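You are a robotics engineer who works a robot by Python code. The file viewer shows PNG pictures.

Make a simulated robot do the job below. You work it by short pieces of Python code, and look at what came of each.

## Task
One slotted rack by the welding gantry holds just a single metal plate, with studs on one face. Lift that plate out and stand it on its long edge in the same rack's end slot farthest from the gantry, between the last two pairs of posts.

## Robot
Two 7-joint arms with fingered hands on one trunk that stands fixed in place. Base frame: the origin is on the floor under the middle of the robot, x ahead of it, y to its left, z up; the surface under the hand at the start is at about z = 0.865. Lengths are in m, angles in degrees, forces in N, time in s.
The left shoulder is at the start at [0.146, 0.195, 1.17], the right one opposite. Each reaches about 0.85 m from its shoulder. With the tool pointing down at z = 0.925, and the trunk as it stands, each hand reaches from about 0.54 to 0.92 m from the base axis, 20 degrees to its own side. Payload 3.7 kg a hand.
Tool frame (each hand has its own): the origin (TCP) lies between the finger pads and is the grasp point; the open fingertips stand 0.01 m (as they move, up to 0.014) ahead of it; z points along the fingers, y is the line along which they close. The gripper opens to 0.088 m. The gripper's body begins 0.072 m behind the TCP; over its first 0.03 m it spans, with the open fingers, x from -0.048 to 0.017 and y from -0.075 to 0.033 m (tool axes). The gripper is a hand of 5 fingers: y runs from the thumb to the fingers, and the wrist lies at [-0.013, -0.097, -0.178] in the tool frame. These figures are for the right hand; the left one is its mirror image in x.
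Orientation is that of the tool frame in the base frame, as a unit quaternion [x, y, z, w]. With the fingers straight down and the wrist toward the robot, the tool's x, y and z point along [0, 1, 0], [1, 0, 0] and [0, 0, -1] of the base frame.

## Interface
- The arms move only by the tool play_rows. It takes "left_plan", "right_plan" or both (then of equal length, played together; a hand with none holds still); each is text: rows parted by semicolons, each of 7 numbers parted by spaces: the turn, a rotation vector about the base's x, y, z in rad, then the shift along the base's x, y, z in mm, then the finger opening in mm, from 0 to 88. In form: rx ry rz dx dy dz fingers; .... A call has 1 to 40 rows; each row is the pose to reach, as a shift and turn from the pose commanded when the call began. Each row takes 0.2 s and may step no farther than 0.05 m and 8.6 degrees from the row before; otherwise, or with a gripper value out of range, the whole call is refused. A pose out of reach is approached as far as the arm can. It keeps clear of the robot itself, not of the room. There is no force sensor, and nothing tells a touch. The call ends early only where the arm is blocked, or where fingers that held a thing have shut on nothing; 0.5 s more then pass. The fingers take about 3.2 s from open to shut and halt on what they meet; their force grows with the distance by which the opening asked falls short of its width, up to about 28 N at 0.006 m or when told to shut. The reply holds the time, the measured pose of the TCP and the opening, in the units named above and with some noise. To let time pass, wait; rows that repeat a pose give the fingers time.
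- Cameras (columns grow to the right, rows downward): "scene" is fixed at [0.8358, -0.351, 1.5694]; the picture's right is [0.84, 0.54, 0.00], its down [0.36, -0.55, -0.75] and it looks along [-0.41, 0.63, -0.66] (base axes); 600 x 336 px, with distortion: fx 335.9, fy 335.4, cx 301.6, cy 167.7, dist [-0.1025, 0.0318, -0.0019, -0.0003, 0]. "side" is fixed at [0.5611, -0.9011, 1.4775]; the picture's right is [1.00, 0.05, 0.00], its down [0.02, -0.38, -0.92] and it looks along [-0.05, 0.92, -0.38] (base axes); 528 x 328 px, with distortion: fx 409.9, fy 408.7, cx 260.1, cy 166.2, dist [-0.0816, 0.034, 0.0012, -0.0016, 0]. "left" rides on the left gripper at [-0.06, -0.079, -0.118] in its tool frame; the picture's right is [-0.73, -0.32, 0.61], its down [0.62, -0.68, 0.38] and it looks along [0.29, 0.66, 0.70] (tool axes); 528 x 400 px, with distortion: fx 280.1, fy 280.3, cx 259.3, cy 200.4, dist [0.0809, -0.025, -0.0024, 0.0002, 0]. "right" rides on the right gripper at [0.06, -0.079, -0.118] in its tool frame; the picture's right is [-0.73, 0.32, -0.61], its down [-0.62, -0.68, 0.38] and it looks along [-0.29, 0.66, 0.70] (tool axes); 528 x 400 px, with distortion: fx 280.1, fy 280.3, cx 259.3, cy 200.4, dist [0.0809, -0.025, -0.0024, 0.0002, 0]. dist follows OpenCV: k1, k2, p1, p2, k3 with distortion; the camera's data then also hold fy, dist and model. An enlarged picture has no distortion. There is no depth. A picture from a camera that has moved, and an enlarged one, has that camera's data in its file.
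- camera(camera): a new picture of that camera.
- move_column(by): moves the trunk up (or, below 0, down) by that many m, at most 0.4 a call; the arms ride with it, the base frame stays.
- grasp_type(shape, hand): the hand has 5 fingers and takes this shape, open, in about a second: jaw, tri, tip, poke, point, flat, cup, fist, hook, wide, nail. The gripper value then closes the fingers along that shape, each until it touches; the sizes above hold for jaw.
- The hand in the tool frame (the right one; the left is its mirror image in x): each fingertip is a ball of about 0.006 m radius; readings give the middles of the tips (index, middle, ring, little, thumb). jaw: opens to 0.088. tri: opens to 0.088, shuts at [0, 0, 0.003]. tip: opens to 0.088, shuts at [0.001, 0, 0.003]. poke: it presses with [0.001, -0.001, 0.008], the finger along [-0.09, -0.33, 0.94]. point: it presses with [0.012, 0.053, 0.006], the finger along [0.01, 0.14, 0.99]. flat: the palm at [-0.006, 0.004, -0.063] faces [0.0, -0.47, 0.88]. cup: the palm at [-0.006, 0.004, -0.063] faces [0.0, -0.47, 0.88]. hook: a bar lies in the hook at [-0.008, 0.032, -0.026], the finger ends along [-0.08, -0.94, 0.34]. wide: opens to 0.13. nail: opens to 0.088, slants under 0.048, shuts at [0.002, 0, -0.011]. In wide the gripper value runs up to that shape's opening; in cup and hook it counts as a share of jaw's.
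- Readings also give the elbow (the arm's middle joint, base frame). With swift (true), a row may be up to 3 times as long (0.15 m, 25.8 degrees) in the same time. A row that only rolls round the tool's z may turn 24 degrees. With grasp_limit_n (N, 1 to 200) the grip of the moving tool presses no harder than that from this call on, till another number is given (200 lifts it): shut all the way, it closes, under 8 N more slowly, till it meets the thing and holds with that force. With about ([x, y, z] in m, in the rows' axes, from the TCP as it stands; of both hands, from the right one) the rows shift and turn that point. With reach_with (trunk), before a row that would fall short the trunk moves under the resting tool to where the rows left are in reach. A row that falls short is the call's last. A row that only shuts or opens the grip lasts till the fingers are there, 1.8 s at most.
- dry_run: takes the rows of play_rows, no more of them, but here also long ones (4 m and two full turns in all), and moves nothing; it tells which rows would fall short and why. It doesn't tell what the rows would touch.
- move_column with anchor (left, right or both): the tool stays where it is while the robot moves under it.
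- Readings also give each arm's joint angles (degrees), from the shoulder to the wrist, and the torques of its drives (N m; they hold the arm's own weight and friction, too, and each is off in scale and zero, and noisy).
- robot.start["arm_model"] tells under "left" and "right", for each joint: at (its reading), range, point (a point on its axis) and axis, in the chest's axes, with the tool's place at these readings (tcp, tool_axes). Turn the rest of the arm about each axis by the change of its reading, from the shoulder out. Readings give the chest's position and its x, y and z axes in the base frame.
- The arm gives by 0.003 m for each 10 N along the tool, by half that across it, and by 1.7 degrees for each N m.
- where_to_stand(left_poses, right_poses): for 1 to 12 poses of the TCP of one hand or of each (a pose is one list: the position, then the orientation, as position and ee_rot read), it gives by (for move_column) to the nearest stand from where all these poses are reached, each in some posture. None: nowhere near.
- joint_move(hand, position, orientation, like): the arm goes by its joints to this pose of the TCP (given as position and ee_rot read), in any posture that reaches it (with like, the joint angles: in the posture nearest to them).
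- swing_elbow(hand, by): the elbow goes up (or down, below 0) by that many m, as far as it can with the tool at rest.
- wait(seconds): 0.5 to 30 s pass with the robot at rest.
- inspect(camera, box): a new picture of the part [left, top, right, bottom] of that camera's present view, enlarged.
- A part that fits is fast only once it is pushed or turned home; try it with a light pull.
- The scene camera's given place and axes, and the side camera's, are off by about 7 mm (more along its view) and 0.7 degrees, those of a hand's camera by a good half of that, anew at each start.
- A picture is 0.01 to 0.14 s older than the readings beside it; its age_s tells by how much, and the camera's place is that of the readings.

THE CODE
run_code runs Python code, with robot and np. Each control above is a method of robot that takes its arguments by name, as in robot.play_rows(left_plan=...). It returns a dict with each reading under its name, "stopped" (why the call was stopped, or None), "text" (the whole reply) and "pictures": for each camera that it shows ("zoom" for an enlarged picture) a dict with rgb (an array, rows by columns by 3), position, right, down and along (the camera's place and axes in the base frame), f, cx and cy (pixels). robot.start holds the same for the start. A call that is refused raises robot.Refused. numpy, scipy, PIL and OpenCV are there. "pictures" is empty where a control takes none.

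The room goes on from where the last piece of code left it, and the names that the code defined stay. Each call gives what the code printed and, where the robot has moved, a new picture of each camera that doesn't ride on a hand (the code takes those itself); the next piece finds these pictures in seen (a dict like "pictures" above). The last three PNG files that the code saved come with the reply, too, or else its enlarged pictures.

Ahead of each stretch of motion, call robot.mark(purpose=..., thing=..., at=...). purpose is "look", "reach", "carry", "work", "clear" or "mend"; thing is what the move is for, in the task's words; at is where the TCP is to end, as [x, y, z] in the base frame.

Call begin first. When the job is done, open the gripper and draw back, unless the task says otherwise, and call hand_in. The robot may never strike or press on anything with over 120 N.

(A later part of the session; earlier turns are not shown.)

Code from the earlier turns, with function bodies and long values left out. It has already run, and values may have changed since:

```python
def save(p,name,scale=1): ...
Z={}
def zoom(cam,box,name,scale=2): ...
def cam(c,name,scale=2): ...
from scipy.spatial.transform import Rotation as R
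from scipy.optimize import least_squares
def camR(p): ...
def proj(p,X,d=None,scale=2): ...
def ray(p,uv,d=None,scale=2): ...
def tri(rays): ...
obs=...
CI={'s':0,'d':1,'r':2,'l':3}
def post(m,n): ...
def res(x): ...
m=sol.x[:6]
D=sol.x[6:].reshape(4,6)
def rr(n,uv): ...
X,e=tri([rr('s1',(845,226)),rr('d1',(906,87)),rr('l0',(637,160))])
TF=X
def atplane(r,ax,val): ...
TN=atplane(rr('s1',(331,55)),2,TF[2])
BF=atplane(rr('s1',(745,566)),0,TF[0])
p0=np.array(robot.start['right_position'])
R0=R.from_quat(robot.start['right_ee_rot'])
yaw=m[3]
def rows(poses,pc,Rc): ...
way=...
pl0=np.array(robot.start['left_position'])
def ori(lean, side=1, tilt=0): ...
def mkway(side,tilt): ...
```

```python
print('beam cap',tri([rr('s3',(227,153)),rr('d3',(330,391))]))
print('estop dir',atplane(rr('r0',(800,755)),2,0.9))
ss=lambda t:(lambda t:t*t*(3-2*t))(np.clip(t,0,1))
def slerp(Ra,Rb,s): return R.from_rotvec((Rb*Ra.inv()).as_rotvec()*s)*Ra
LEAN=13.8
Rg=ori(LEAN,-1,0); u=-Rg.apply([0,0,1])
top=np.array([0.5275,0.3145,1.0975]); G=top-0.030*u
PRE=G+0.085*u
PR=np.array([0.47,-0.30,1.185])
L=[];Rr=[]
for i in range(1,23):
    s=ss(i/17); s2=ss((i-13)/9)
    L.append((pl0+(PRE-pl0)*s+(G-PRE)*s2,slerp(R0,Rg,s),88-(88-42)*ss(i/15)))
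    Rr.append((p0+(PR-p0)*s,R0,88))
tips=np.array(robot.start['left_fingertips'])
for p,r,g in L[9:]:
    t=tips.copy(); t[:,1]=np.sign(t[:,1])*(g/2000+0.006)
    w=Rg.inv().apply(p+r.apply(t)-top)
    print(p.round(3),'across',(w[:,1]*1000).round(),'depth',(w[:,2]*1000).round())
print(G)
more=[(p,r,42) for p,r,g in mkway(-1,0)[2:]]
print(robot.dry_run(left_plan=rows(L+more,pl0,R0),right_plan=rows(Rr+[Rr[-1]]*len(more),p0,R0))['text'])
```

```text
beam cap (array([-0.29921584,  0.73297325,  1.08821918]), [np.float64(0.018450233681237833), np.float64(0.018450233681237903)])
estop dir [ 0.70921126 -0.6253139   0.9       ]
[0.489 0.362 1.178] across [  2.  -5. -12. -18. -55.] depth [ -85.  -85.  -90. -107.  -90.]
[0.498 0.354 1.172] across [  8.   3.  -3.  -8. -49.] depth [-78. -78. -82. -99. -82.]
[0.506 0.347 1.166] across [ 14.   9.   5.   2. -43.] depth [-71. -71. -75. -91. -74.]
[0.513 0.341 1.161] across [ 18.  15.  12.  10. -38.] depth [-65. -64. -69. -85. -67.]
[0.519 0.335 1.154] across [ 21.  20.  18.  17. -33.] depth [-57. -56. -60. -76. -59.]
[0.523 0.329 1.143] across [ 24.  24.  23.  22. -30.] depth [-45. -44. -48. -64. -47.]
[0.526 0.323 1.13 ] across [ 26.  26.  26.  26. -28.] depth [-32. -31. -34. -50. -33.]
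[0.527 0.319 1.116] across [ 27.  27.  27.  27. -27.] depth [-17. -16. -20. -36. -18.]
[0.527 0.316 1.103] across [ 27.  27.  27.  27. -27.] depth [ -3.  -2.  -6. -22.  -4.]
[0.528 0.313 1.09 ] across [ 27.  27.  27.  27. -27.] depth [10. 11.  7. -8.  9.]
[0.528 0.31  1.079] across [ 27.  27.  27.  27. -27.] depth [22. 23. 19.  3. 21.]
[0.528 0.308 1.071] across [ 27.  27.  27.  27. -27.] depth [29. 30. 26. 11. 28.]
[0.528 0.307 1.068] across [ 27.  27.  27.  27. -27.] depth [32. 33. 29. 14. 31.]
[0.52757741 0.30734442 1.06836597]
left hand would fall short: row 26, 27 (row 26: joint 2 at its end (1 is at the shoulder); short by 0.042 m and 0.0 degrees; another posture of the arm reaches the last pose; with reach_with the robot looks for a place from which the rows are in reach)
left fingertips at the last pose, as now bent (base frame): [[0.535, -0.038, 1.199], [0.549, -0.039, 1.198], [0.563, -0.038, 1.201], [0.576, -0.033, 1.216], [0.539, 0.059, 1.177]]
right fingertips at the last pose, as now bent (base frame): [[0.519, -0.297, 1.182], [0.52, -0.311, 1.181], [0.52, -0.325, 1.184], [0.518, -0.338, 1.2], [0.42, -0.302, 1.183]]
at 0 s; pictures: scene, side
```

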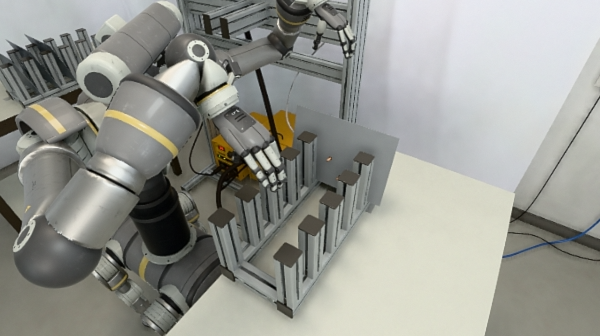

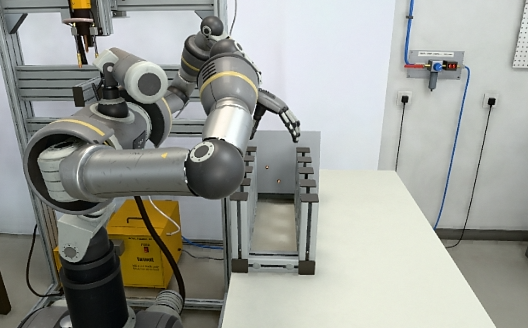

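```python
AM=robot.start['arm_model']
CP=np.array(robot.start['chest position']);CA=np.array(robot.start['chest axes']).T
def fk(hand,q,CP=CP,CA=CA):
    a=AM[hand];T=np.eye(4);pts=[]
    for i in range(7):
        ax=np.array(a['axis'][i]);ax=ax/np.linalg.norm(ax);pt=np.array(a['point'][i])
        pts.append(T[:3,:3]@pt+T[:3,3])
        Rm=R.from_rotvec(ax*np.radians(q[i]-a['at'][i])).as_matrix();M=np.eye(4);M[:3,:3]=Rm;M[:3,3]=pt-Rm@pt;T=T@M
    p=T[:3,:3]@np.array(a['tcp'])+T[:3,3];Rm=T[:3,:3]@np.array(a['tool_axes']).T
    return CP+CA@p,R.from_matrix(CA@Rm),[CP+CA@x for x in pts]
ql=np.array(robot.start['left_joint angles'])
p,r,pts=fk('left',ql);print(p,r.as_quat(),pts[3],pts[5])
def ik(hand,p,Rt,ez,q0):
    def f(q):
        a,b,pts=fk(hand,q);return np.r_[(a-p)*1000,(b*Rt.inv()).as_rotvec()*200,(pts[3][2]-ez)*100]
    s=least_squares(f,q0);return s.x,s.cost
for p,r,g in mkway(-1,0):
    print(p)
    for ez in (1.1,1.15,1.2,1.25,1.3,1.35):
        q,c=ik('left',np.array(p),r,ez,np.array([80,40,40,100,93,-100,50.]))
        print('  ',ez,q.round(),round(c,2),fk('left',q)[2][3].round(3))
```

```text
[0.42422441 0.42075003 1.22413423] [7.07172429e-01 7.07040854e-01 3.69206691e-04 5.00245970e-04] [0.17042922 0.52688963 1.15293411] [0.32715105 0.43341679 1.40183785]
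[0.527, 0.324, 1.14]
   1.1 [  93.    2.   49.   92.   20. -172.  -83.] 0.0 [0.472 0.226 1.1  ]
   1.15 [ 103.   -5.   62.   92.  119. -193.   27.] 0.0 [0.48  0.191 1.15 ]
   1.2 [ 112.   -9.   74.   92.   98. -203.   15.] 0.0 [0.479 0.171 1.2  ]
   1.25 [ 122.  -11.   86.   92.   88. -214.   14.] 0.0 [0.47  0.162 1.25 ]
   1.3 [ 132.  -10.   98.   92.   79. -225.   16.] 0.0 [0.454 0.163 1.3  ]
   1.35 [ 143.   -8.  111.   92.   71. -236.   20.] 0.0 [0.429 0.178 1.35 ]
[0.527, 0.307, 1.068]
   1.1 [  94.  -10.   65.   98.  124. -197.   26.] 0.0 [0.472 0.166 1.1  ]
   1.15 [ 104.  -13.   76.   98.  104. -207.   14.] 0.0 [0.477 0.148 1.15 ]
   1.2 [ 114.  -14.   88.   98.   94. -217.   11.] 0.0 [0.476 0.141 1.2  ]
   1.25 [ 124.  -14.   99.   98.   85. -227.   11.] 0.0 [0.468 0.144 1.25 ]
   1.3 [ 134.  -11.  111.   98.   78. -238.   13.] 0.0 [0.453 0.158 1.3  ]
   1.35 [ 144.   -6.  124.   98.   69. -250.   17.] 0.0 [0.429 0.186 1.35 ]
[0.527, 0.286, 1.09]
   1.1 [  93.  -15.   54.  103.  117. -200.   24.] 0.0 [0.468 0.134 1.1  ]
   1.15 [ 103.  -20.   66.  103.  101. -211.   16.] 0.0 [0.469 0.106 1.15 ]
   1.2 [ 113.  -23.   78.  103.   92. -222.   14.] 0.0 [0.464 0.091 1.2  ]
   1.25 [ 123.  -24.   91.  103.   85. -232.   14.] 0.0 [0.453 0.087 1.25 ]
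   1.3 [ 134.  -23.  104.  103.   78. -242.   16.] 0.0 [0.438 0.093 1.3  ]
   1.35 [ 145.  -19.  117.  103.   71. -253.   20.] 0.0 [0.417 0.112 1.35 ]
[0.527, 0.286, 1.255]
   1.1 [  98.   25.    5.   87.   96. -147.  -23.] 8.53 [0.447 0.339 1.141]
   1.15 [ 100.   14.   18.   87.   83. -160.  -23.] 0.0 [0.469 0.281 1.15 ]
   1.2 [ 110.   -4.   41.   87.  147. -187.   62.] 0.0 [0.48  0.189 1.2  ]
   1.25 [ 120.  -13.   57.   87.   99. -199.   27.] 0.0 [0.468 0.145 1.25 ]
   1.3 [ 131.  -18.   73.   87.   85. -211.   26.] 0.0 [0.446 0.12  1.3  ]
   1.35 [ 142.  -19.   90.   87.   76. -223.   29.] 0.0 [0.417 0.112 1.35 ]
[0.533, 0.13, 1.255]
   1.1 [  97.    5.    1.   95.   85. -143.  -12.] 4.94 [0.477 0.222 1.131]
   1.15 [ 100.  -14.   20.   95.   54. -162.  -27.] 0.0 [0.473 0.126 1.15 ]
   1.2 [ 110.  -29.   42.   95.  -34. -166. -100.] 0.0 [0.447 0.05  1.2  ]
   1.25 [124.  46. -64.  95. 126. -93. -27.] 0.0 [0.384 0.416 1.25 ]
   1.3 [ 136.  -41.   82.   95.  -85. -143. -131.] 0.0 [ 3.85e-01 -1.00e-03  1.30e+00]
   1.35 [ 151.  -40.  103.   95.  -95. -130. -131.] 0.0 [0.352 0.    1.35 ]
[0.54, -0.033, 1.255]
   1.1 [  98.  -17.   -3.   89.   59. -138.  -17.] 7.27 [0.463 0.092 1.138]
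   1.15 [  99.  -32.   13.   89.   29. -149.  -35.] 0.0 [0.434 0.025 1.15 ]
   1.2 [ 111.  -49.   42.   89.  153. -211.  104.] 0.0 [ 0.38  -0.044  1.2  ]
   1.25 [ -52. -124. -109.   89.  125. -220.   85.] 0.0 [ 0.34  -0.067  1.25 ]
   1.3 [ -31. -123.  -79.   89.  108. -231.   78.] 0.0 [ 0.307 -0.069  1.3  ]
   1.35 [ -13. -128.  -52.   89.   95. -243.   75.] 0.0 [ 0.279 -0.055  1.35 ]
[0.54, -0.033, 1.09]
   1.1 [  81.  -57.   34.  105.  144. -221.   83.] 0.0 [ 0.333 -0.074  1.1  ]
   1.15 [  96.  -64.   57.  105.  128. -229.   72.] 0.0 [ 0.314 -0.094  1.15 ]
   1.2 [ 119.  -67.   85.  105.  116. -238.   65.] 0.0 [ 0.3   -0.101  1.2  ]
   1.25 [ 322. -114.  295.  105.  107. -247.   61.] 0.0 [ 0.289 -0.098  1.25 ]
   1.3 [ 339. -120.  319.  105.   99. -258.   58.] 0.0 [ 0.282 -0.083  1.3  ]
   1.35 [ 170.  -51.  156.  105.   91. -269.   57.] 0.0 [ 0.279 -0.055  1.35 ]
[0.54, -0.012, 1.068]
   1.1 [  83.  -56.   48.  111.  152. -219.   78.] 0.0 [ 0.34  -0.069  1.1  ]
   1.15 [  99.  -61.   69.  111.  136. -225.   66.] 0.0 [ 0.332 -0.083  1.15 ]
   1.2 [ 119.  -62.   94.  111.  124. -233.   57.] 0.0 [ 0.325 -0.087  1.2  ]
   1.25 [ 138.  -60.  117.  111.  115. -242.   51.] 0.0 [ 0.321 -0.08   1.25 ]
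   1.3 [ 152.  -54.  137.  111.  107. -252.   47.] 0.0 [ 0.318 -0.063  1.3  ]
   1.35 [ 162.  -45.  153.  111.   99. -263.   45.] 0.0 [ 0.317 -0.031  1.35 ]
[0.54, 0.01, 1.19]
   1.1 [  89.  -36.   26.  104.  201. -208.  129.] 0.0 [0.415 0.008 1.1  ]
   1.15 [  99.  -47.   45.  104.  163. -207.   98.] 0.0 [ 0.389 -0.035  1.15 ]
   1.2 [ 113.  -54.   65.  104.  137. -214.   78.] 0.0 [ 0.365 -0.057  1.2  ]
   1.25 [ 131.  -56.   88.  104.  120. -222.   67.] 0.0 [ 0.343 -0.064  1.25 ]
   1.3 [ 328. -126.  291.  104.  108. -232.   61.] 0.0 [ 0.323 -0.059  1.3  ]
   1.35 [ 342. -131.  312.  104.   98. -243.   57.] 0.0 [ 0.304 -0.04   1.35 ]
at 0 s; pictures: none, as the robot has not moved
```

```python
def swivel(pts,sgn=1):
    S,E,W=pts[1],pts[3],pts[5];n=(W-S)/np.linalg.norm(W-S)
    d=np.array([0,0,-1.]);d-=n*(d@n);d/=np.linalg.norm(d);o=np.cross(n,d)*sgn
    return np.degrees(np.arctan2((E-S)@o,(E-S)@d))
print('start swivel',swivel(fk('left',ql)[2]))
def ik(hand,p,Rt,sw,q0,**k):
    pa,Ra,pts=fk(hand,q0,**k);s0=swivel(pts);q=q0.copy()
    for t in (.25,.5,.75,1):
        pt=pa+(p-pa)*t;Rr_=slerp(Ra,Rt,t);st=s0+(sw-s0)*t
        def f(q):
            a,b,pts=fk(hand,q,**k);return np.r_[(a-pt)*1000,(b*Rr_.inv()).as_rotvec()*200,(swivel(pts)-st)]
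        s=least_squares(f,q,method='lm',xtol=1e-4);q=s.x
    return q,s.cost
qq=ql.copy()
for p,r,g in mkway(-1,0):
    print(p); qq,c=ik('left',np.array(p),r,55,qq)
    for sw in (20,35,50,65,80,95):
        q,c=ik('left',np.array(p),r,sw,qq)
        print('  ',sw,q.round(),round(c,2),fk('left',q)[2][3].round(3))
```

```text
start swivel 44.39979538597679
[0.527, 0.324, 1.14]
   20 [  71.   43.    6.   92.  108. -125.  -41.] 0.0 [0.356 0.422 1.044]
   35 [  70.   53.   -4.   92.  115. -115.  -46.] 0.0 [0.323 0.459 1.069]
   50 [  74.   63.  -19.   92.  123. -105.  -52.] 0.0 [0.293 0.487 1.105]
   65 [ 88.  72. -42.  92. 132. -96. -59.] 0.0 [0.267 0.505 1.149]
   80 [124.  77. -88.  92. 142. -88. -67.] 0.0 [0.248 0.511 1.2  ]
   95 [ 162.   73. -135.   92.  153.  -82.  -76.] 0.0 [0.235 0.506 1.252]
[0.527, 0.307, 1.068]
   20 [  58.   38.   11.   98.  101. -124.  -47.] 0.0 [0.334 0.403 0.99 ]
   35 [  57.   49.    2.   98.  109. -112.  -50.] 0.0 [0.305 0.445 1.016]
   50 [  58.   60.   -9.   98.  117. -101.  -55.] 0.0 [0.279 0.478 1.055]
   65 [ 66.  70. -27.  98. 126. -91. -61.] 0.0 [0.258 0.502 1.104]
   80 [ 94.  78. -64.  98. 135. -83. -68.] 0.0 [0.244 0.514 1.158]
   95 [ 145.   77. -124.   98.  147.  -75.  -78.] 0.0 [0.238 0.513 1.216]
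[0.527, 0.286, 1.09]
   20 [  67.   35.    4.  103.   94. -130.  -40.] 0.0 [0.367 0.388 1.011]
   35 [  67.   47.   -6.  103.  102. -118.  -42.] 0.0 [0.338 0.434 1.039]
   50 [  71.   58.  -19.  103.  109. -107.  -45.] 0.0 [0.311 0.47  1.078]
   65 [ 83.  68. -39. 103. 117. -95. -50.] 0.0 [0.287 0.494 1.128]
   80 [112.  74. -77. 103. 126. -85. -56.] 0.0 [0.268 0.505 1.184]
   95 [ 150.   72. -123.  103.  136.  -76.  -64.] 0.0 [0.255 0.502 1.243]
[0.527, 0.286, 1.255]
   20 [  98.   38.  -11.   87.  107. -133.  -27.] 0.0 [0.412 0.397 1.152]
   35 [ 103.   48.  -25.   87.  115. -123.  -32.] 0.0 [0.381 0.432 1.172]
   50 [ 111.   56.  -43.   87.  122. -114.  -38.] 0.0 [0.348 0.459 1.202]
   65 [ 127.   62.  -68.   87.  131. -105.  -45.] 0.0 [0.316 0.474 1.239]
   80 [148.  63. -98.  87. 140. -98. -52.] 0.0 [0.287 0.477 1.281]
   95 [ 167.   59. -126.   87.  150.  -91.  -61.] 0.0 [0.262 0.467 1.325]
[0.533, 0.13, 1.255]
   20 [  99.   19.  -13.   95.   98. -128.  -12.] 0.0 [0.464 0.294 1.142]
   35 [ 102.   29.  -26.   95.  106. -117.  -15.] 0.0 [0.446 0.343 1.164]
   50 [ 109.   38.  -40.   95.  114. -106.  -19.] 0.0 [0.422 0.382 1.196]
   65 [120.  45. -58.  95. 123. -96. -24.] 0.0 [0.394 0.41  1.235]
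   80 [134.  49. -79.  95. 132. -87. -31.] 0.0 [0.363 0.424 1.28 ]
   95 [ 150.   49. -102.   95.  143.  -79.  -40.] 0.0 [0.332 0.424 1.327]
[0.54, -0.033, 1.255]
   20 [ 100.   -4.  -18.   89.   77. -125.  -10.] 0.0 [0.479 0.16  1.149]
   35 [ 104.    5.  -29.   89.   88. -114.   -8.] 0.0 [0.481 0.209 1.17 ]
   50 [ 110.   13.  -41.   89.   98. -103.   -9.] 0.0 [0.475 0.251 1.2  ]
   65 [118.  20. -54.  89. 108. -92. -11.] 0.0 [0.461 0.286 1.238]
   80 [127.  25. -69.  89. 119. -82. -16.] 0.0 [0.441 0.309 1.281]
   95 [138.  27. -85.  89. 131. -73. -22.] 0.0 [0.415 0.319 1.326]
[0.54, -0.033, 1.09]
   20 [  75.    1.  -23.  105.   68. -118.  -18.] 0.0 [0.438 0.185 1.008]
   35 [  80.   11.  -34.  105.   78. -106.  -14.] 0.0 [0.449 0.239 1.035]
   50 [ 88.  20. -45. 105.  87. -94. -12.] 0.0 [0.454 0.285 1.076]
   65 [ 98.  27. -59. 105.  95. -82. -13.] 0.0 [0.453 0.32  1.127]
   80 [110.  31. -74. 105. 104. -69. -15.] 0.0 [0.446 0.342 1.184]
   95 [123.  33. -91. 105. 115. -58. -19.] 0.0 [0.434 0.348 1.244]
[0.54, -0.012, 1.068]
   20 [  66.    8.  -20.  111.   75. -106.  -22.] 0.0 [0.41  0.233 0.968]
   35 [ 72.  19. -30. 111.  84. -93. -20.] 0.0 [0.416 0.29  0.998]
   50 [ 79.  29. -42. 111.  92. -80. -20.] 0.0 [0.419 0.337 1.041]
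   65 [ 90.  37. -57. 111. 100. -68. -21.] 0.0 [0.419 0.372 1.095]
   80 [104.  41. -75. 111. 109. -55. -24.] 0.0 [0.415 0.392 1.155]
   95 [120.  42. -95. 111. 122. -44. -32.] 0.0 [0.409 0.396 1.219]
[0.54, 0.01, 1.19]
   20 [  85.    9.  -16.  104.   86. -111.  -12.] 0.0 [0.46  0.236 1.061]
   35 [ 89.  19. -27. 104.  95. -99. -12.] 0.0 [0.455 0.291 1.087]
   50 [ 96.  29. -40. 104. 103. -87. -14.] 0.0 [0.445 0.337 1.125]
   65 [106.  37. -55. 104. 112. -75. -18.] 0.0 [0.429 0.372 1.173]
   80 [119.  42. -73. 104. 123. -64. -24.] 0.0 [0.409 0.393 1.226]
   95 [134.  43. -93. 104. 137. -55. -33.] 0.0 [0.387 0.399 1.282]
at 0 s; pictures: none, as the robot has not moved
```

```python
def reach(tilt):
    Rg_=ori(LEAN,-1,tilt)
    return [(pl0+(PRE-pl0)*ss(i/17)+(G-PRE)*ss((i-13)/9),slerp(R0,Rg_,ss(i/17)),88-(88-42)*ss(i/15)) for i in range(1,23)]
def lin(a,b,n): return [(np.array(a[0])+(np.array(b[0])-a[0])*k/n,slerp(a[1],b[1],k/n),a[2]) for k in range(1,n+1)]
for tilt in (-10,0,10,20):
    w=mkway(-1,tilt)
    more=[w[2]]+lin(w[2],w[3],4)+lin(w[3],w[5],8)+lin(w[5],w[6],3)+[w[7],w[8]]
    Lx=reach(tilt)
    print(tilt,'both',robot.dry_run(left_plan=rows(Lx+more,pl0,R0),right_plan=rows(Rr+[Rr[-1]]*len(more),p0,R0))['text'].split('\n')[0])
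    print(tilt,'left',robot.dry_run(left_plan=rows(Lx+more,pl0,R0))['text'].split('\n')[0])
```

```text
-10 both left hand would fall short: row 34, 35, 36, 37, 38 (row 34: joint 2 at its end (1 is at the shoulder); short by 0.021 m and 0.0 degrees; another posture of the arm reaches the last pose; with reach_with the robot looks for a place from which the rows are in reach)
-10 left left hand would fall short: row 34, 35, 36, 37, 38 (row 34: joint 2 at its end (1 is at the shoulder); short by 0.021 m and 0.0 degrees; another posture of the arm reaches the last pose; with reach_with the robot looks for a place from which the rows are in reach)
0 both left hand would fall short: row 35, 36, 37, 38 (row 35: joint 2 at its end (1 is at the shoulder); short by 0.044 m and 0.0 degrees; another posture of the arm reaches the last pose; with reach_with the robot looks for a place from which the rows are in reach)
0 left left hand would fall short: row 35, 36, 37, 38 (row 35: joint 2 at its end (1 is at the shoulder); short by 0.044 m and 0.0 degrees; another posture of the arm reaches the last pose; with reach_with the robot looks for a place from which the rows are in reach)
10 both left hand would fall short: row 35, 36, 37 (row 35: joint 2 at its end (1 is at the shoulder); short by 0.028 m and 0.0 degrees; another posture of the arm reaches the last pose; with reach_with the robot looks for a place from which the rows are in reach)
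10 left left hand would fall short: row 35, 36, 37 (row 35: joint 2 at its end (1 is at the shoulder); short by 0.028 m and 0.0 degrees; another posture of the arm reaches the last pose; with reach_with the robot looks for a place from which the rows are in reach)
20 both left hand would fall short: row 35, 36 (row 35: joint 2 at its end (1 is at the shoulder); short by 0.013 m and 0.0 degrees; another posture of the arm reaches the last pose; with reach_with the robot looks for a place from which the rows are in reach)
20 left left hand would fall short: row 35, 36, 37, 38 (row 35: joint 2 at its end (1 is at the shoulder); short by 0.013 m and 0.0 degrees; another posture of the arm reaches the last pose; with reach_with the robot looks for a place from which the rows are in reach)
at 0 s; pictures: scene, side
```

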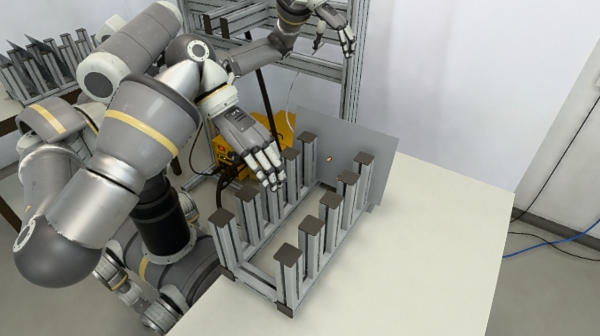

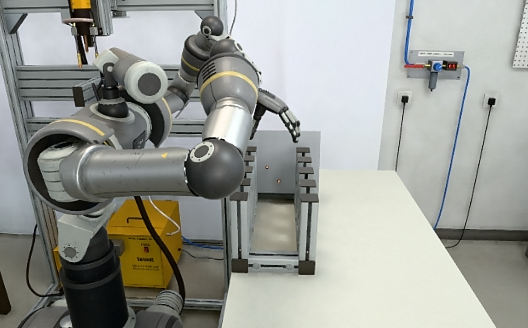

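```python
def reach(delay,nt=12):
    N=delay+16+5
    out=[]
    for i in range(1,N+1):
        s=ss(i/nt); sz=ss(i/(delay+16))
        out.append((pl0+(PRE-pl0)*np.array([s,s,sz])+(G-PRE)*ss((i-(N-9))/9),slerp(R0,Rg,ss((i-delay)/16.3)),88-(88-42)*ss(i/15)))
    return out
w=mkway(-1,0)
more=[w[2]]+lin(w[2],w[3],3)+lin(w[3],w[5],6)+lin(w[5],w[6],2)+[w[7],w[8]]
for delay,nt in ((0,12),(0,9),(1,10),(2,12),(3,12)):
    Lx=reach(delay,nt)
    RR=(Rr+[Rr[-1]]*30)[:len(Lx+more)]
    print(delay,nt,robot.dry_run(left_plan=rows(Lx+more,pl0,R0),right_plan=rows(RR,p0,R0))['text'].split('\n')[0])
    q=ql.copy();o=[]
    for p,r,g in Lx[::2]:
        mx=0
        for sw in (45,52,60,68,76,84):
            q2,c=ik('left',p,r,sw,q)
            if sw==45:q=q2
            mx=max(mx,q2[1])
        o.append(round(mx))
    print('  max j2',o)
```

```text
0 12 left hand would fall short: row 31, 32, 33 (row 31: joint 2 at its end (1 is at the shoulder); short by 0.042 m and 0.0 degrees; another posture of the arm reaches the last pose; with reach_with the robot looks for a place from which the rows are in reach)
  max j2 [85, 85, 86, 104, 85, 82, 79, 78, 78, 79, 79]
0 9 left hand would fall short: row 31, 32, 33 (row 31: joint 2 at its end (1 is at the shoulder); short by 0.042 m and 0.0 degrees; another posture of the arm reaches the last pose; with reach_with the robot looks for a place from which the rows are in reach)
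  max j2 [85, 86, 106, 86, 83, 82, 79, 78, 78, 79, 79]
1 10 left hand would fall short: row 32, 33, 34 (row 32: joint 2 at its end (1 is at the shoulder); short by 0.042 m and 0.0 degrees; another posture of the arm reaches the last pose; with reach_with the robot looks for a place from which the rows are in reach)
  max j2 [85, 86, 108, 87, 84, 83, 80, 78, 78, 78, 79]
2 12 left hand would fall short: row 33, 34, 35 (row 33: joint 2 at its end (1 is at the shoulder); short by 0.042 m and 0.0 degrees; another posture of the arm reaches the last pose; with reach_with the robot looks for a place from which the rows are in reach)
  max j2 [85, 85, 88, 105, 87, 84, 82, 79, 78, 78, 79, 79]
3 12 left hand would fall short: row 34, 35, 36 (row 34: joint 2 at its end (1 is at the shoulder); short by 0.042 m and 0.0 degrees; another posture of the arm reaches the last pose; with reach_with the robot looks for a place from which the rows are in reach)
  max j2 [85, 86, 109, 88, 87, 84, 83, 80, 78, 78, 78, 79]
at 0 s; pictures: scene, side
```

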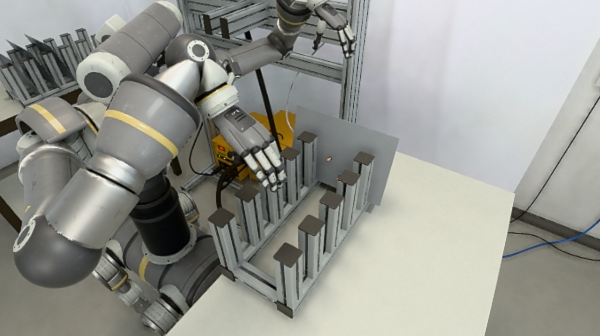

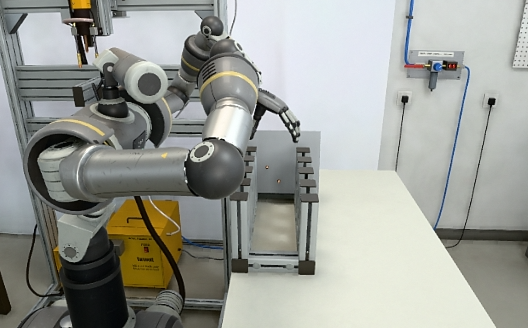

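```python
def trap(n,a,b):
    v=np.ones(n)
    for k in range(a): v[k]*=(k+1)/(a+1)
    for k in range(b): v[n-1-k]*=(k+1)/(b+1)
    return np.cumsum(v)/v.sum()
def pad(s,N,d=0): return np.r_[np.zeros(d),s,np.ones(N)][:N]
def reach(nx,ax,ar,nr=14):
    N=nr+5
    sx=pad(trap(nx,ax,nx-ax-1),N);sr=pad(trap(nr,ar,4),N);sz=pad(trap(nr,4,4),N);s2=pad(trap(9,3,4),N,N-9)
    return [(pl0+(PRE-pl0)*np.array([sx[i],sx[i],sz[i]])+(G-PRE)*s2[i],slerp(R0,Rg,sr[i]),88-46*sr[i]) for i in range(N)]
for nx,ax,ar in ((14,0,0),(12,1,1),(10,0,0),(10,1,1),(8,1,1),(8,0,0),(6,1,1),(6,0,0)):
    Lx=reach(nx,ax,ar)
    RR=(Rr+[Rr[-1]]*30)[:len(Lx+more)]
    print(nx,ax,ar,robot.dry_run(left_plan=rows(Lx+more,pl0,R0),right_plan=rows(RR,p0,R0))['text'].split('\n')[0][:130])
qt,c=ik('left',PRE,Rg,55,ql);qt,c=ik('left',PRE,Rg,68,qt);print(qt.round(1))
for t in np.linspace(0,1,9):
    a,b,pts=fk('left',ql+(qt-ql)*t);print(a.round(3),pts[3].round(3))
```

```text
14 0 0 left hand would fall short: row 29, 30, 31 (row 29: joint 2 at its end (1 is at the shoulder); short by 0.042 m and 0.0 degrees; a
12 1 1 left hand would fall short: row 29, 30, 31 (row 29: joint 2 at its end (1 is at the shoulder); short by 0.042 m and 0.0 degrees; a
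10 0 0 left hand would fall short: row 29, 30, 31 (row 29: joint 2 at its end (1 is at the shoulder); short by 0.042 m and 0.0 degrees; a
10 1 1 left hand would fall short: row 29, 30, 31 (row 29: joint 2 at its end (1 is at the shoulder); short by 0.041 m and 0.0 degrees; a
8 1 1 left hand would fall short: row 29, 30, 31 (row 29: joint 2 at its end (1 is at the shoulder); short by 0.042 m and 0.0 degrees; a
8 0 0 left hand would fall short: row 29, 30, 31 (row 29: joint 2 at its end (1 is at the shoulder); short by 0.042 m and 0.0 degrees; a
6 1 1 left hand would fall short: row 29, 30, 31 (row 29: joint 2 at its end (1 is at the shoulder); short by 0.042 m and 0.0 degrees; a
6 0 0 left hand would fall short: row 29, 30, 31 (row 29: joint 2 at its end (1 is at the shoulder); short by 0.042 m and 0.0 degrees; a
[ 97.4  73.8 -52.5  90.6 135.3 -95.3 -60.1]
[0.424 0.421 1.224] [0.17  0.527 1.153]
[0.435 0.412 1.207] [0.18  0.526 1.147]
[0.446 0.402 1.192] [0.192 0.524 1.143]
[0.458 0.39  1.18 ] [0.204 0.522 1.141]
[0.471 0.377 1.17 ] [0.217 0.519 1.141]
[0.485 0.363 1.162] [0.23  0.517 1.144]
[0.499 0.35  1.157] [0.242 0.514 1.149]
[0.513 0.338 1.153] [0.254 0.51  1.156]
[0.527 0.328 1.151] [0.264 0.507 1.166]
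at 0 s; pictures: scene, side
```

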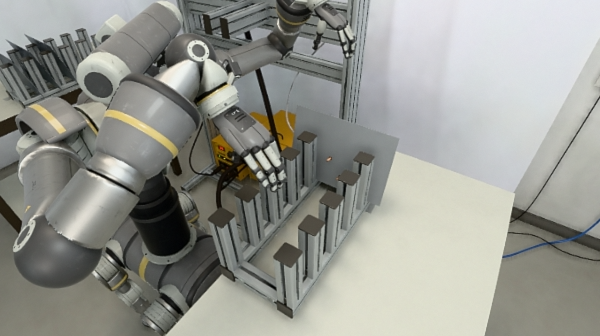

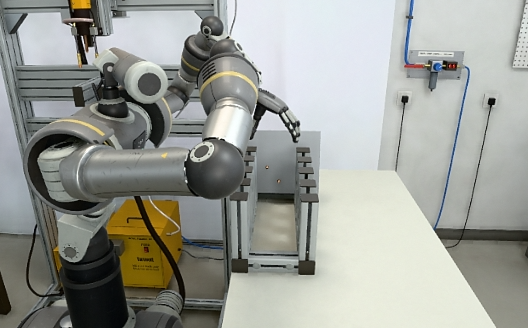

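```python
w=mkway(-1,0);S=(pl0,R0,88)
def dr(P): return robot.dry_run(left_plan=rows(P,pl0,R0))['text'].split('\n')[0][:140]
print('orig',dr(w))
print('long first, fine carry',dr(w[:2]+more))
for n in (2,3,6,11,16): print('split',n,dr(lin(S,w[0],n)+w[1:]))
print('PRE long',dr([(PRE,Rg,45),(G,Rg,45)]+more))
for dx,dy,dz in ((.045,0,0),(.03,-.03,0),(.03,-.02,.03)):
    a=(pl0+[dx,dy,dz],R0,88);b=(pl0+2*np.array([dx,dy,dz]),R0,88)
    print(dx,dy,dz,dr([a,b]+lin(b,w[0],11)+w[1:]))
```

```text
orig every row is in reach
long first, fine carry every row is in reach
split 2 left hand would fall short: row 7, 8 (row 7: joint 2 at its end (1 is at the shoulder); short by 0.045 m and 0.0 degrees; another posture of
split 3 left hand would fall short: row 8, 9 (row 8: joint 2 at its end (1 is at the shoulder); short by 0.045 m and 0.0 degrees; another posture of
split 6 left hand would fall short: row 11, 12 (row 11: joint 2 at its end (1 is at the shoulder); short by 0.045 m and 0.0 degrees; another posture
split 11 left hand would fall short: row 16, 17 (row 16: joint 2 at its end (1 is at the shoulder); short by 0.045 m and 0.0 degrees; another posture
split 16 left hand would fall short: row 21, 22 (row 21: joint 2 at its end (1 is at the shoulder); short by 0.045 m and 0.0 degrees; another posture
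PRE long left hand would fall short: row 12, 13, 14 (row 12: joint 2 at its end (1 is at the shoulder); short by 0.041 m and 0.0 degrees; another pos
0.045 0 0 left hand would fall short: row 18, 19 (row 18: joint 2 at its end (1 is at the shoulder); short by 0.045 m and 0.0 degrees; another posture
0.03 -0.03 0 left hand would fall short: row 18, 19 (row 18: joint 2 at its end (1 is at the shoulder); short by 0.045 m and 0.0 degrees; another posture
0.03 -0.02 0.03 left hand would fall short: row 18, 19 (row 18: joint 2 at its end (1 is at the shoulder); short by 0.045 m and 0.0 degrees; another posture
at 0 s; pictures: scene, side
```

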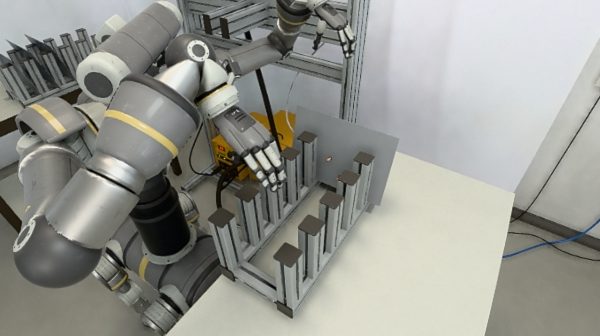

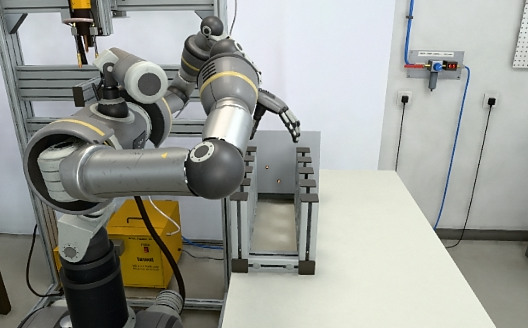

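```python
robot.mark(purpose='reach',thing='metal plate',at=[float(v) for v in G])
r=robot.joint_move(hand='left',position=[float(v) for v in PRE],orientation=[float(v) for v in Rg.as_quat()],like=[float(v) for v in qt])
print(r['text'])
cam('left','l3')
print(robot.dry_run(left_plan=rows([(G,Rg,42)]+more,PRE,Rg))['text'].split('\n')[0])
```

```text
clock: 3.4
left_position: [0.5278, 0.3279, 1.1508]
left_ee_rot: [0.993, 0.008, 0.0, 0.12]
left_finger_gap: 0.0877
left_shape: jaw
left_fingertips: [[-0.0046, 0.0487, 0.0023], [0.0086, 0.0492, 0.0033], [0.0226, 0.0501, -0.0006], [0.0358, 0.0488, -0.0164], [-0.0004, -0.0498, 0.0013]]
left_joint angles: [94.5, 72.9, -48.4, 90.5, 134.2, -96.2, -58.8]
left_joint torques: [7.79, 4.62, 5.75, 0.48, 0.4, 0.5, 0.09]
left_elbow: [0.2683, 0.5056, 1.1595]
right_position: [0.5353, -0.026, 1.1927]
right_ee_rot: [0.707, 0.707, 0.0, 0.0]
right_finger_gap: 0.0874
right_shape: jaw
right_fingertips: [[0.0041, 0.0498, 0.0017], [-0.0088, 0.0501, 0.0029], [-0.0233, 0.0499, 0.0002], [-0.0359, 0.0473, -0.0154], [0.0, -0.0495, 0.0005]]
right_joint angles: [117.2, 25.5, -60.6, 117.0, -107.5, 114.8, -99.1]
right_joint torques: [13.75, -1.05, 5.4, -1.96, -0.4, 0.04, 0.04]
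right_elbow: [0.4524, -0.3166, 1.2315]
trunk travel left (down, up): [-0.191, 0.224]
chest position: [0.1284, -0.001, 1.1773]
chest axes: [[0.9454, 0.0, -0.3261], [0.0, 1.0, 0.0001], [0.3261, -0.0001, 0.9454]]
every row is in reach
at 3 s; pictures: scene, side, l3.png
```

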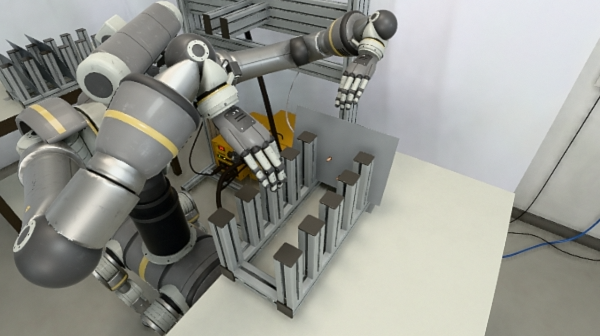

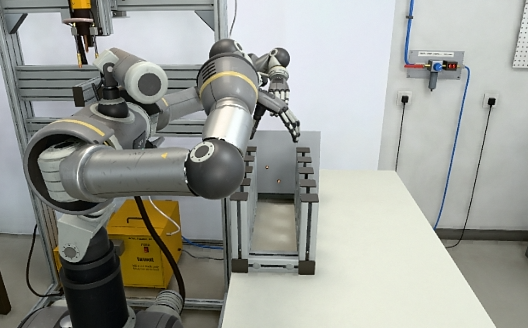

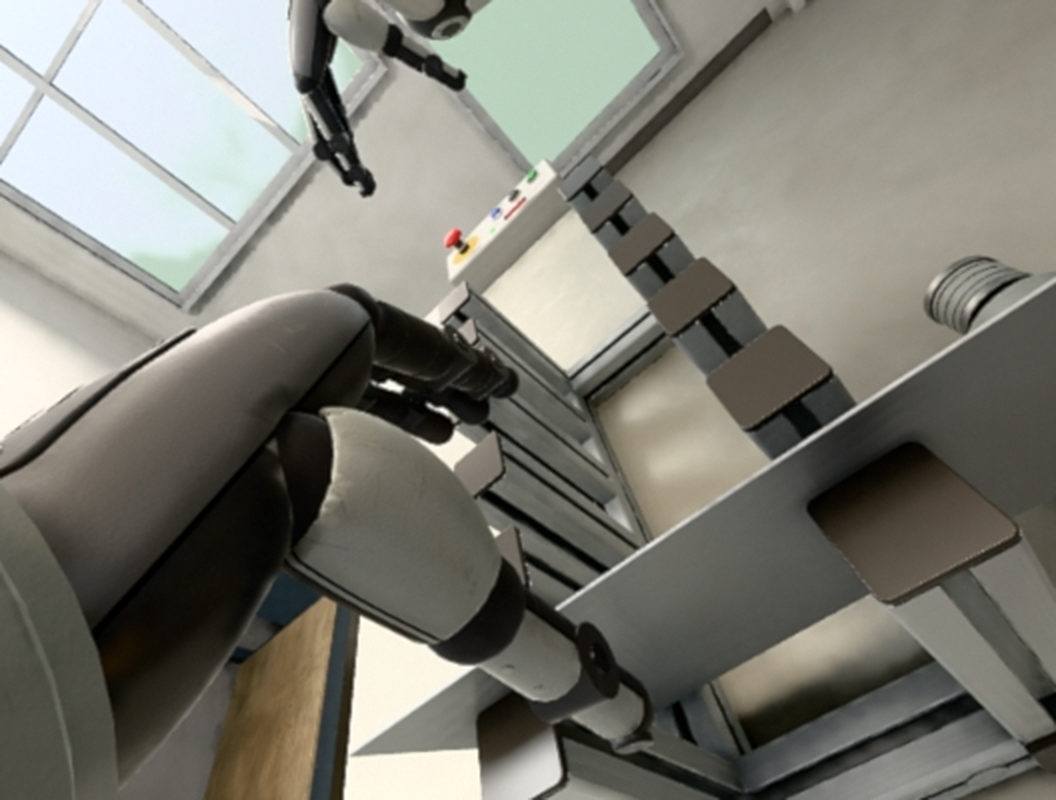

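```python
obs+=[('l3','N5',914,521),('l3','N4',769,376),('l3','N3',690,296),('l3','N2',640,243),('l3','N1',606,205),('l3','N0',580,178)]
pobs=[('s1',0,845,226),('d1',0,906,87),('l1',0,342,66),('l3',0,352,755),('s4',1,387,186)]
eobs=[('l3',1052,283),('l3',560,606),('l2',1050,722)]
def res2(x):
    r=list(res(x[:30]));D=x[6:30].reshape(4,6);P=[x[30:33],np.r_[x[33:35],x[32]]]
    for o in pobs: r+=list((proj(Z[o[0]],P[o[1]],D[CI[o[0][0]]])[0]-o[2:])/(1.5 if o[0]!='s4' else 4))
    for o in eobs:
        c,v=ray(Z[o[0]],o[1:],D[3]);n=np.cross(v,P[0]-P[1]);n/=np.linalg.norm(n);r.append((P[0]-c)@n/0.001)
    return np.array(r)
sol=least_squares(res2,np.r_[m,D.ravel(),TF,TN[:2]])
m=sol.x[:6];D=sol.x[6:30].reshape(4,6);TF=sol.x[30:33];TN=np.r_[sol.x[33:35],TF[2]]
print(m,np.sqrt(np.diag(np.linalg.inv(sol.jac.T@sol.jac)))[:6]);print(D.round(4));print(sol.fun.round(1));print(TF,TN,(TF+TN)/2,np.linalg.norm(TF-TN))
print('rail',tri([rr('s2',(643,589)),rr('d2',(735,574))]))
print('botF',atplane(rr('s1',(745,566)),0,TF[0]+0.0005))
print('estop',tri([rr('r0',(830,755)),rr('l3',(453,237))]))
```

```text
[ 0.54206667 -0.07243599  1.05881482  0.0101168   0.08033754  0.16036124] [0.00099967 0.00166277 0.00189541 0.00228767 0.00033516 0.00072793]
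[[-0.      0.0004  0.0054 -0.0017  0.0043  0.0018]
 [-0.0029  0.0053 -0.0072 -0.0053  0.0046  0.0032]
 [-0.0003 -0.0002 -0.0014  0.0003  0.0005 -0.0016]
 [-0.0026 -0.0004  0.0021  0.0021  0.0058 -0.0016]]
[-0.2 -0.2  0.4  0.5  0.   0.5  0.1  0.2  0.4 -0.1  0.2 -0.5  0.1 -0.2
 -0.3 -0.   0.5  0.2  0.1  0.5 -1.2  0.6  0.2 -0.3  0.2  0.  -0.7  0.3
 -0.4  0.3 -0.  -0.3  0.1  0.6  0.3  0.2 -0.5  0.7  0.3 -0.4  0.1 -0.3
 -0.9  0.3 -1.4  1.5 -1.3  0.3 -1.3 -1.2  0.3 -0.2  0.5 -0.8  0.4 -0.6
 -0.4 -0.1 -0.5 -0.6 -0.   0.1  0.8 -0.2  0.6  0.3 -0.7  1.3 -1.  -0.8
  0.7  0.5 -0.2 -0.1 -0.4  0.1  0.1 -0.4 -1.2 -0.2  0.5  0.5  1.5 -0.4
 -0.4 -0.6  0.6 -0.9  2.8 -0.3 -0.5  1.6  0.1 -0.3 -0.8 -1.5  1.6]
[0.67451151 0.31694433 1.09676404] [0.38416427 0.31505924 1.09676404] [0.52933789 0.31600178 1.09676404] 0.2903533598836741
rail (array([ 0.62273237, -0.09309887,  0.8809642 ]), [np.float64(0.00014151376269026133), np.float64(0.00014151376269037015)])
botF [0.67501151 0.27334781 0.90013988]
estop (array([ 0.68784756, -0.57240804,  0.95959096]), [np.float64(0.004474371550940002), np.float64(0.004474371550940083)])
at 3 s; pictures: none, as the robot has not moved
```

```python
top=np.array([0.5288,0.3153,1.0968]); G=top-0.030*u
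cur={'left':(PRE.copy(),Rg),'right':(p0.copy(),R0)}
def play(L=None,Rr=None,**k):
    a={}
    if L: a['left_plan']=rows(L,*cur['left'])
    if Rr: a['right_plan']=rows(Rr,*cur['right'])
    t=robot.dry_run(**a)['text'].split('\n')[0]
    if 'every row' not in t: print('NOT PLAYED',t); return
    r=robot.play_rows(**a,**k)
    if L: cur['left']=(np.array(L[-1][0]),L[-1][1])
    if Rr: cur['right']=(np.array(Rr[-1][0]),Rr[-1][1])
    print('stopped',r['stopped']);print(r['text']);return r
n=12
L=[(PRE+(G-PRE)*ss(i/n),Rg,88-5*i) for i in range(1,n+1)]+[(G,Rg,0)]
Rr=[(p0+(PR-p0)*ss(i/n),R0,88) for i in range(1,n+1)]+[(PR,R0,88)]
robot.mark(purpose='reach',thing='metal plate',at=[float(v) for v in G])
r=play(L,Rr)
cam('left','l4');zoom('scene',[270,70,430,225],'s6');zoom('side',[225,100,335,192],'d4')
```

```text
stopped None
clock: 7.5
left_position: [0.5292, 0.3078, 1.0689]
left_ee_rot: [0.993, 0.007, 0.0, 0.12]
left_finger_gap: 0.0
left_shape: jaw
left_fingertips: [[-0.0065, 0.002, 0.0034], [0.0087, 0.0038, 0.0027], [0.0226, 0.0027, 0.0009], [0.0361, 0.0023, -0.0094], [0.0002, -0.0063, 0.0028]]
left_joint angles: [83.4, 75.8, -51.0, 97.1, 132.9, -85.0, -66.3]
left_joint torques: [7.71, 8.87, 5.91, 0.44, 0.35, 0.24, 0.14]
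left_elbow: [0.2491, 0.5104, 1.1389]
right_position: [0.4709, -0.3002, 1.1844]
right_ee_rot: [0.707, 0.707, 0.0, 0.0]
right_finger_gap: 0.0874
right_shape: jaw
right_fingertips: [[0.0041, 0.0498, 0.0017], [-0.0088, 0.0501, 0.0029], [-0.0233, 0.0499, 0.0002], [-0.0359, 0.0473, -0.0154], [0.0, -0.0495, 0.0005]]
right_joint angles: [125.6, 82.6, -64.9, 131.1, -88.7, 95.4, -132.0]
right_joint torques: [6.55, -4.36, 4.97, -2.85, -0.25, -0.2, 0.07]
right_elbow: [0.2106, -0.5233, 1.1999]
left joints allow a turn about the tool's z of: [110.0, -230.0]
right joints allow a turn about the tool's z of: [70.0, -30.0]
trunk travel left (down, up): [-0.191, 0.224]
chest position: [0.1282, -0.0011, 1.1775]
chest axes: [[0.9456, 0.0001, -0.3255], [0.0, 1.0, 0.0002], [0.3255, -0.0002, 0.9456]]
at 8 s; pictures: scene, side, l4.png, s6.png, d4.png
```

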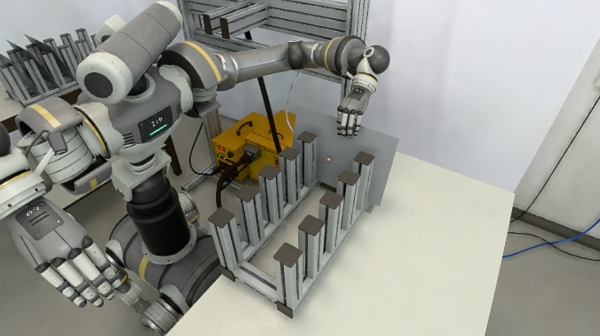

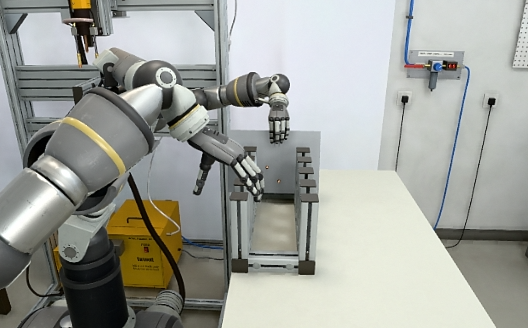

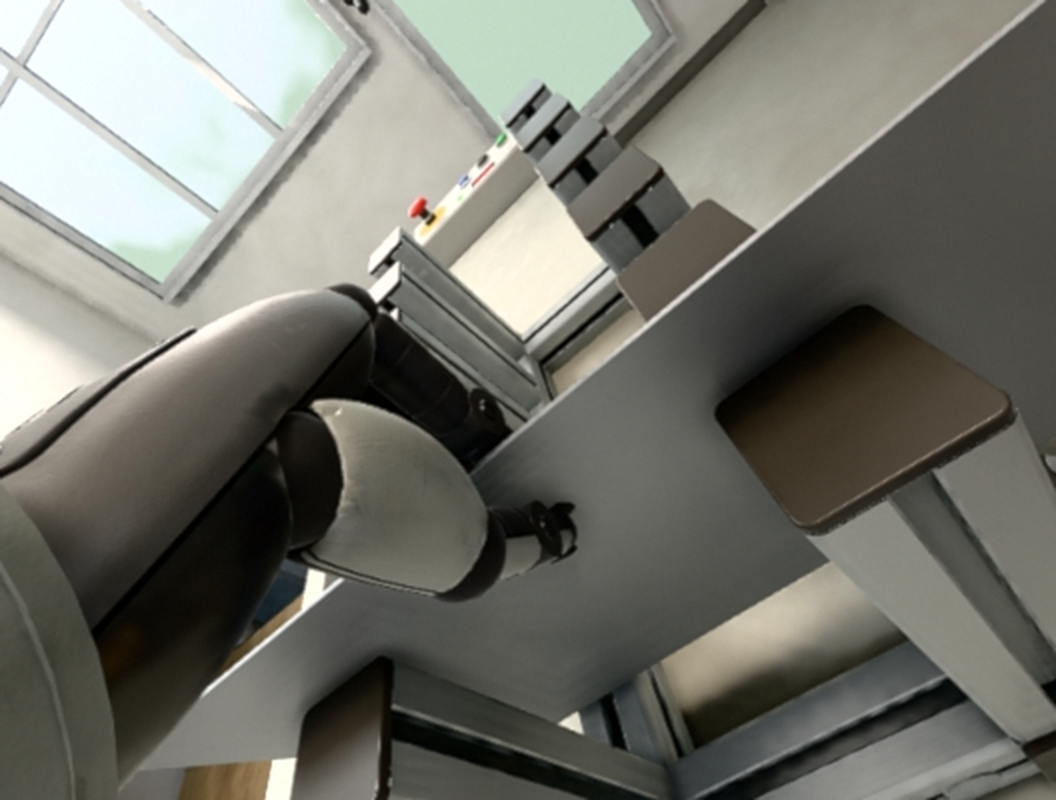

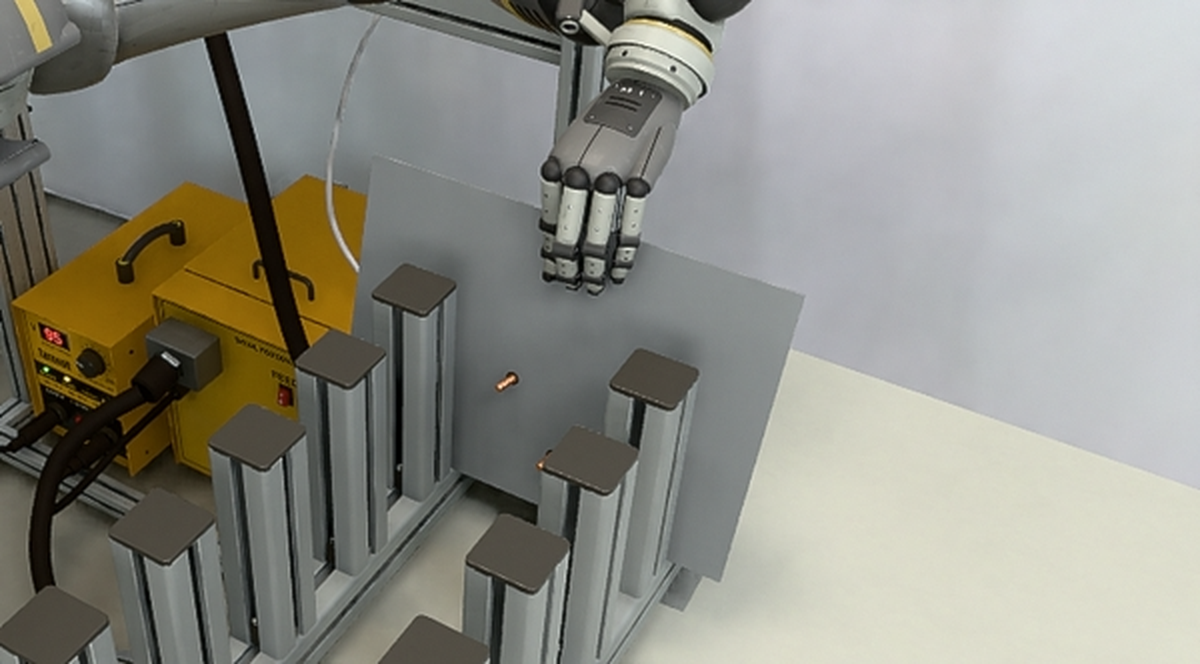

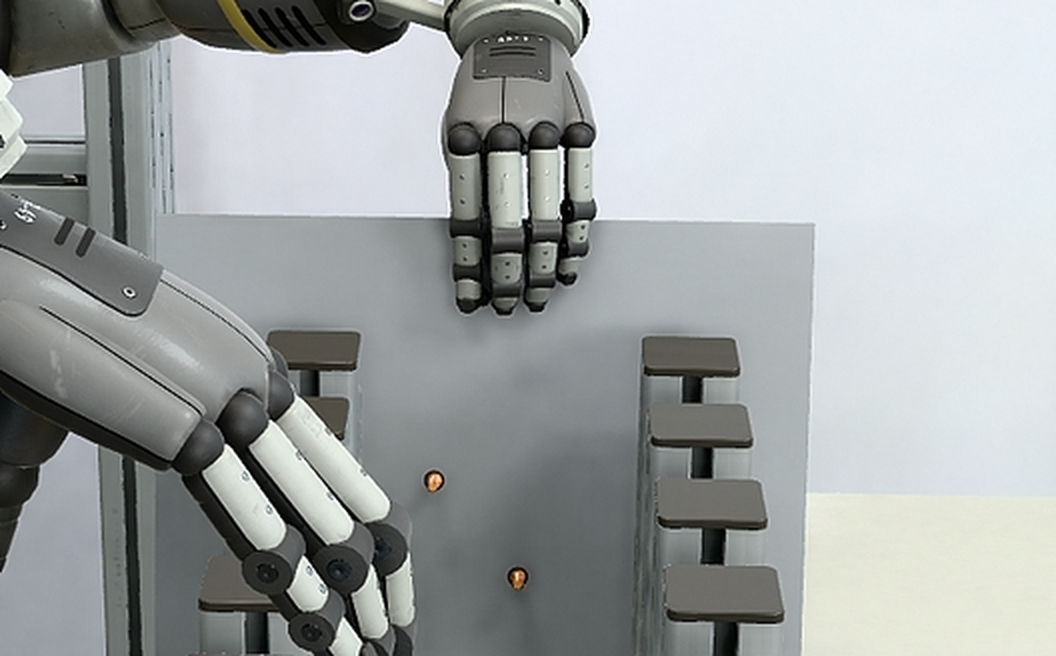

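```python
def slot(i):
    return (post(m,'N%d'%i)+post(m,'F%d'%i)+post(m,'N%d'%(i+1))+post(m,'F%d'%(i+1)))/4
print(slot(4),slot(0))
Rv=ori(0,-1,0)
A=np.array([G[0]+0.0002,slot(4)[1]-0.001,G[2]+0.05])
n=7
L=[]
for i in range(1,n+1):
    s=ss((i-0.7)/(n-0.7));sz=ss(i/n)
    L.append((G+(A-G)*np.array([s,s,sz]),slerp(Rg,Rv,s),0))
END=G+slot(0)-slot(4)+[0.009,0,0]
robot.mark(purpose='carry',thing='metal plate',at=[float(v) for v in END])
r=play(L)
cam('left','l5');zoom('scene',[270,60,430,225],'s7');zoom('side',[215,95,335,215],'d5')
```

```text
[0.53840932 0.28906442 1.05881482] [ 0.54166029 -0.03226928  1.05881482]
stopped None
clock: 9.3
left_position: [0.5301, 0.2895, 1.1175]
left_ee_rot: [1.0, 0.005, 0.002, 0.001]
left_finger_gap: 0.0
left_shape: jaw
left_fingertips: [[-0.0062, 0.003, 0.0042], [0.0113, 0.0014, 0.0025], [0.0223, -0.0005, -0.0004], [0.0338, -0.0011, -0.0106], [-0.0015, -0.0056, 0.0019]]
left_joint angles: [95.1, 68.8, -50.1, 100.7, 121.1, -95.1, -50.2]
left_joint torques: [10.74, 4.42, 6.97, 0.0, 0.68, 0.77, 0.1]
left_elbow: [0.2889, 0.4968, 1.1532]
right_position: [0.4712, -0.2997, 1.1846]
right_ee_rot: [0.707, 0.707, 0.0, 0.0]
right_finger_gap: 0.0874
right_shape: jaw
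right_fingertips: [[0.0041, 0.0498, 0.0017], [-0.0088, 0.0501, 0.0029], [-0.0233, 0.0499, 0.0002], [-0.0359, 0.0473, -0.0154], [0.0, -0.0495, 0.0005]]
right_joint angles: [125.6, 82.6, -64.8, 131.1, -88.7, 95.4, -132.0]
right_joint torques: [6.23, -3.74, 4.71, -2.8, -0.28, -0.23, 0.08]
right_elbow: [0.2106, -0.5233, 1.1999]
left joints allow a turn about the tool's z of: [120.0, -220.0]
trunk travel left (down, up): [-0.191, 0.224]
chest position: [0.1285, -0.0006, 1.1775]
chest axes: [[0.9455, -0.0001, -0.3257], [0.0, 1.0, -0.0003], [0.3257, 0.0003, 0.9455]]
at 9 s; pictures: scene, side, l5.png, s7.png, d5.png
```

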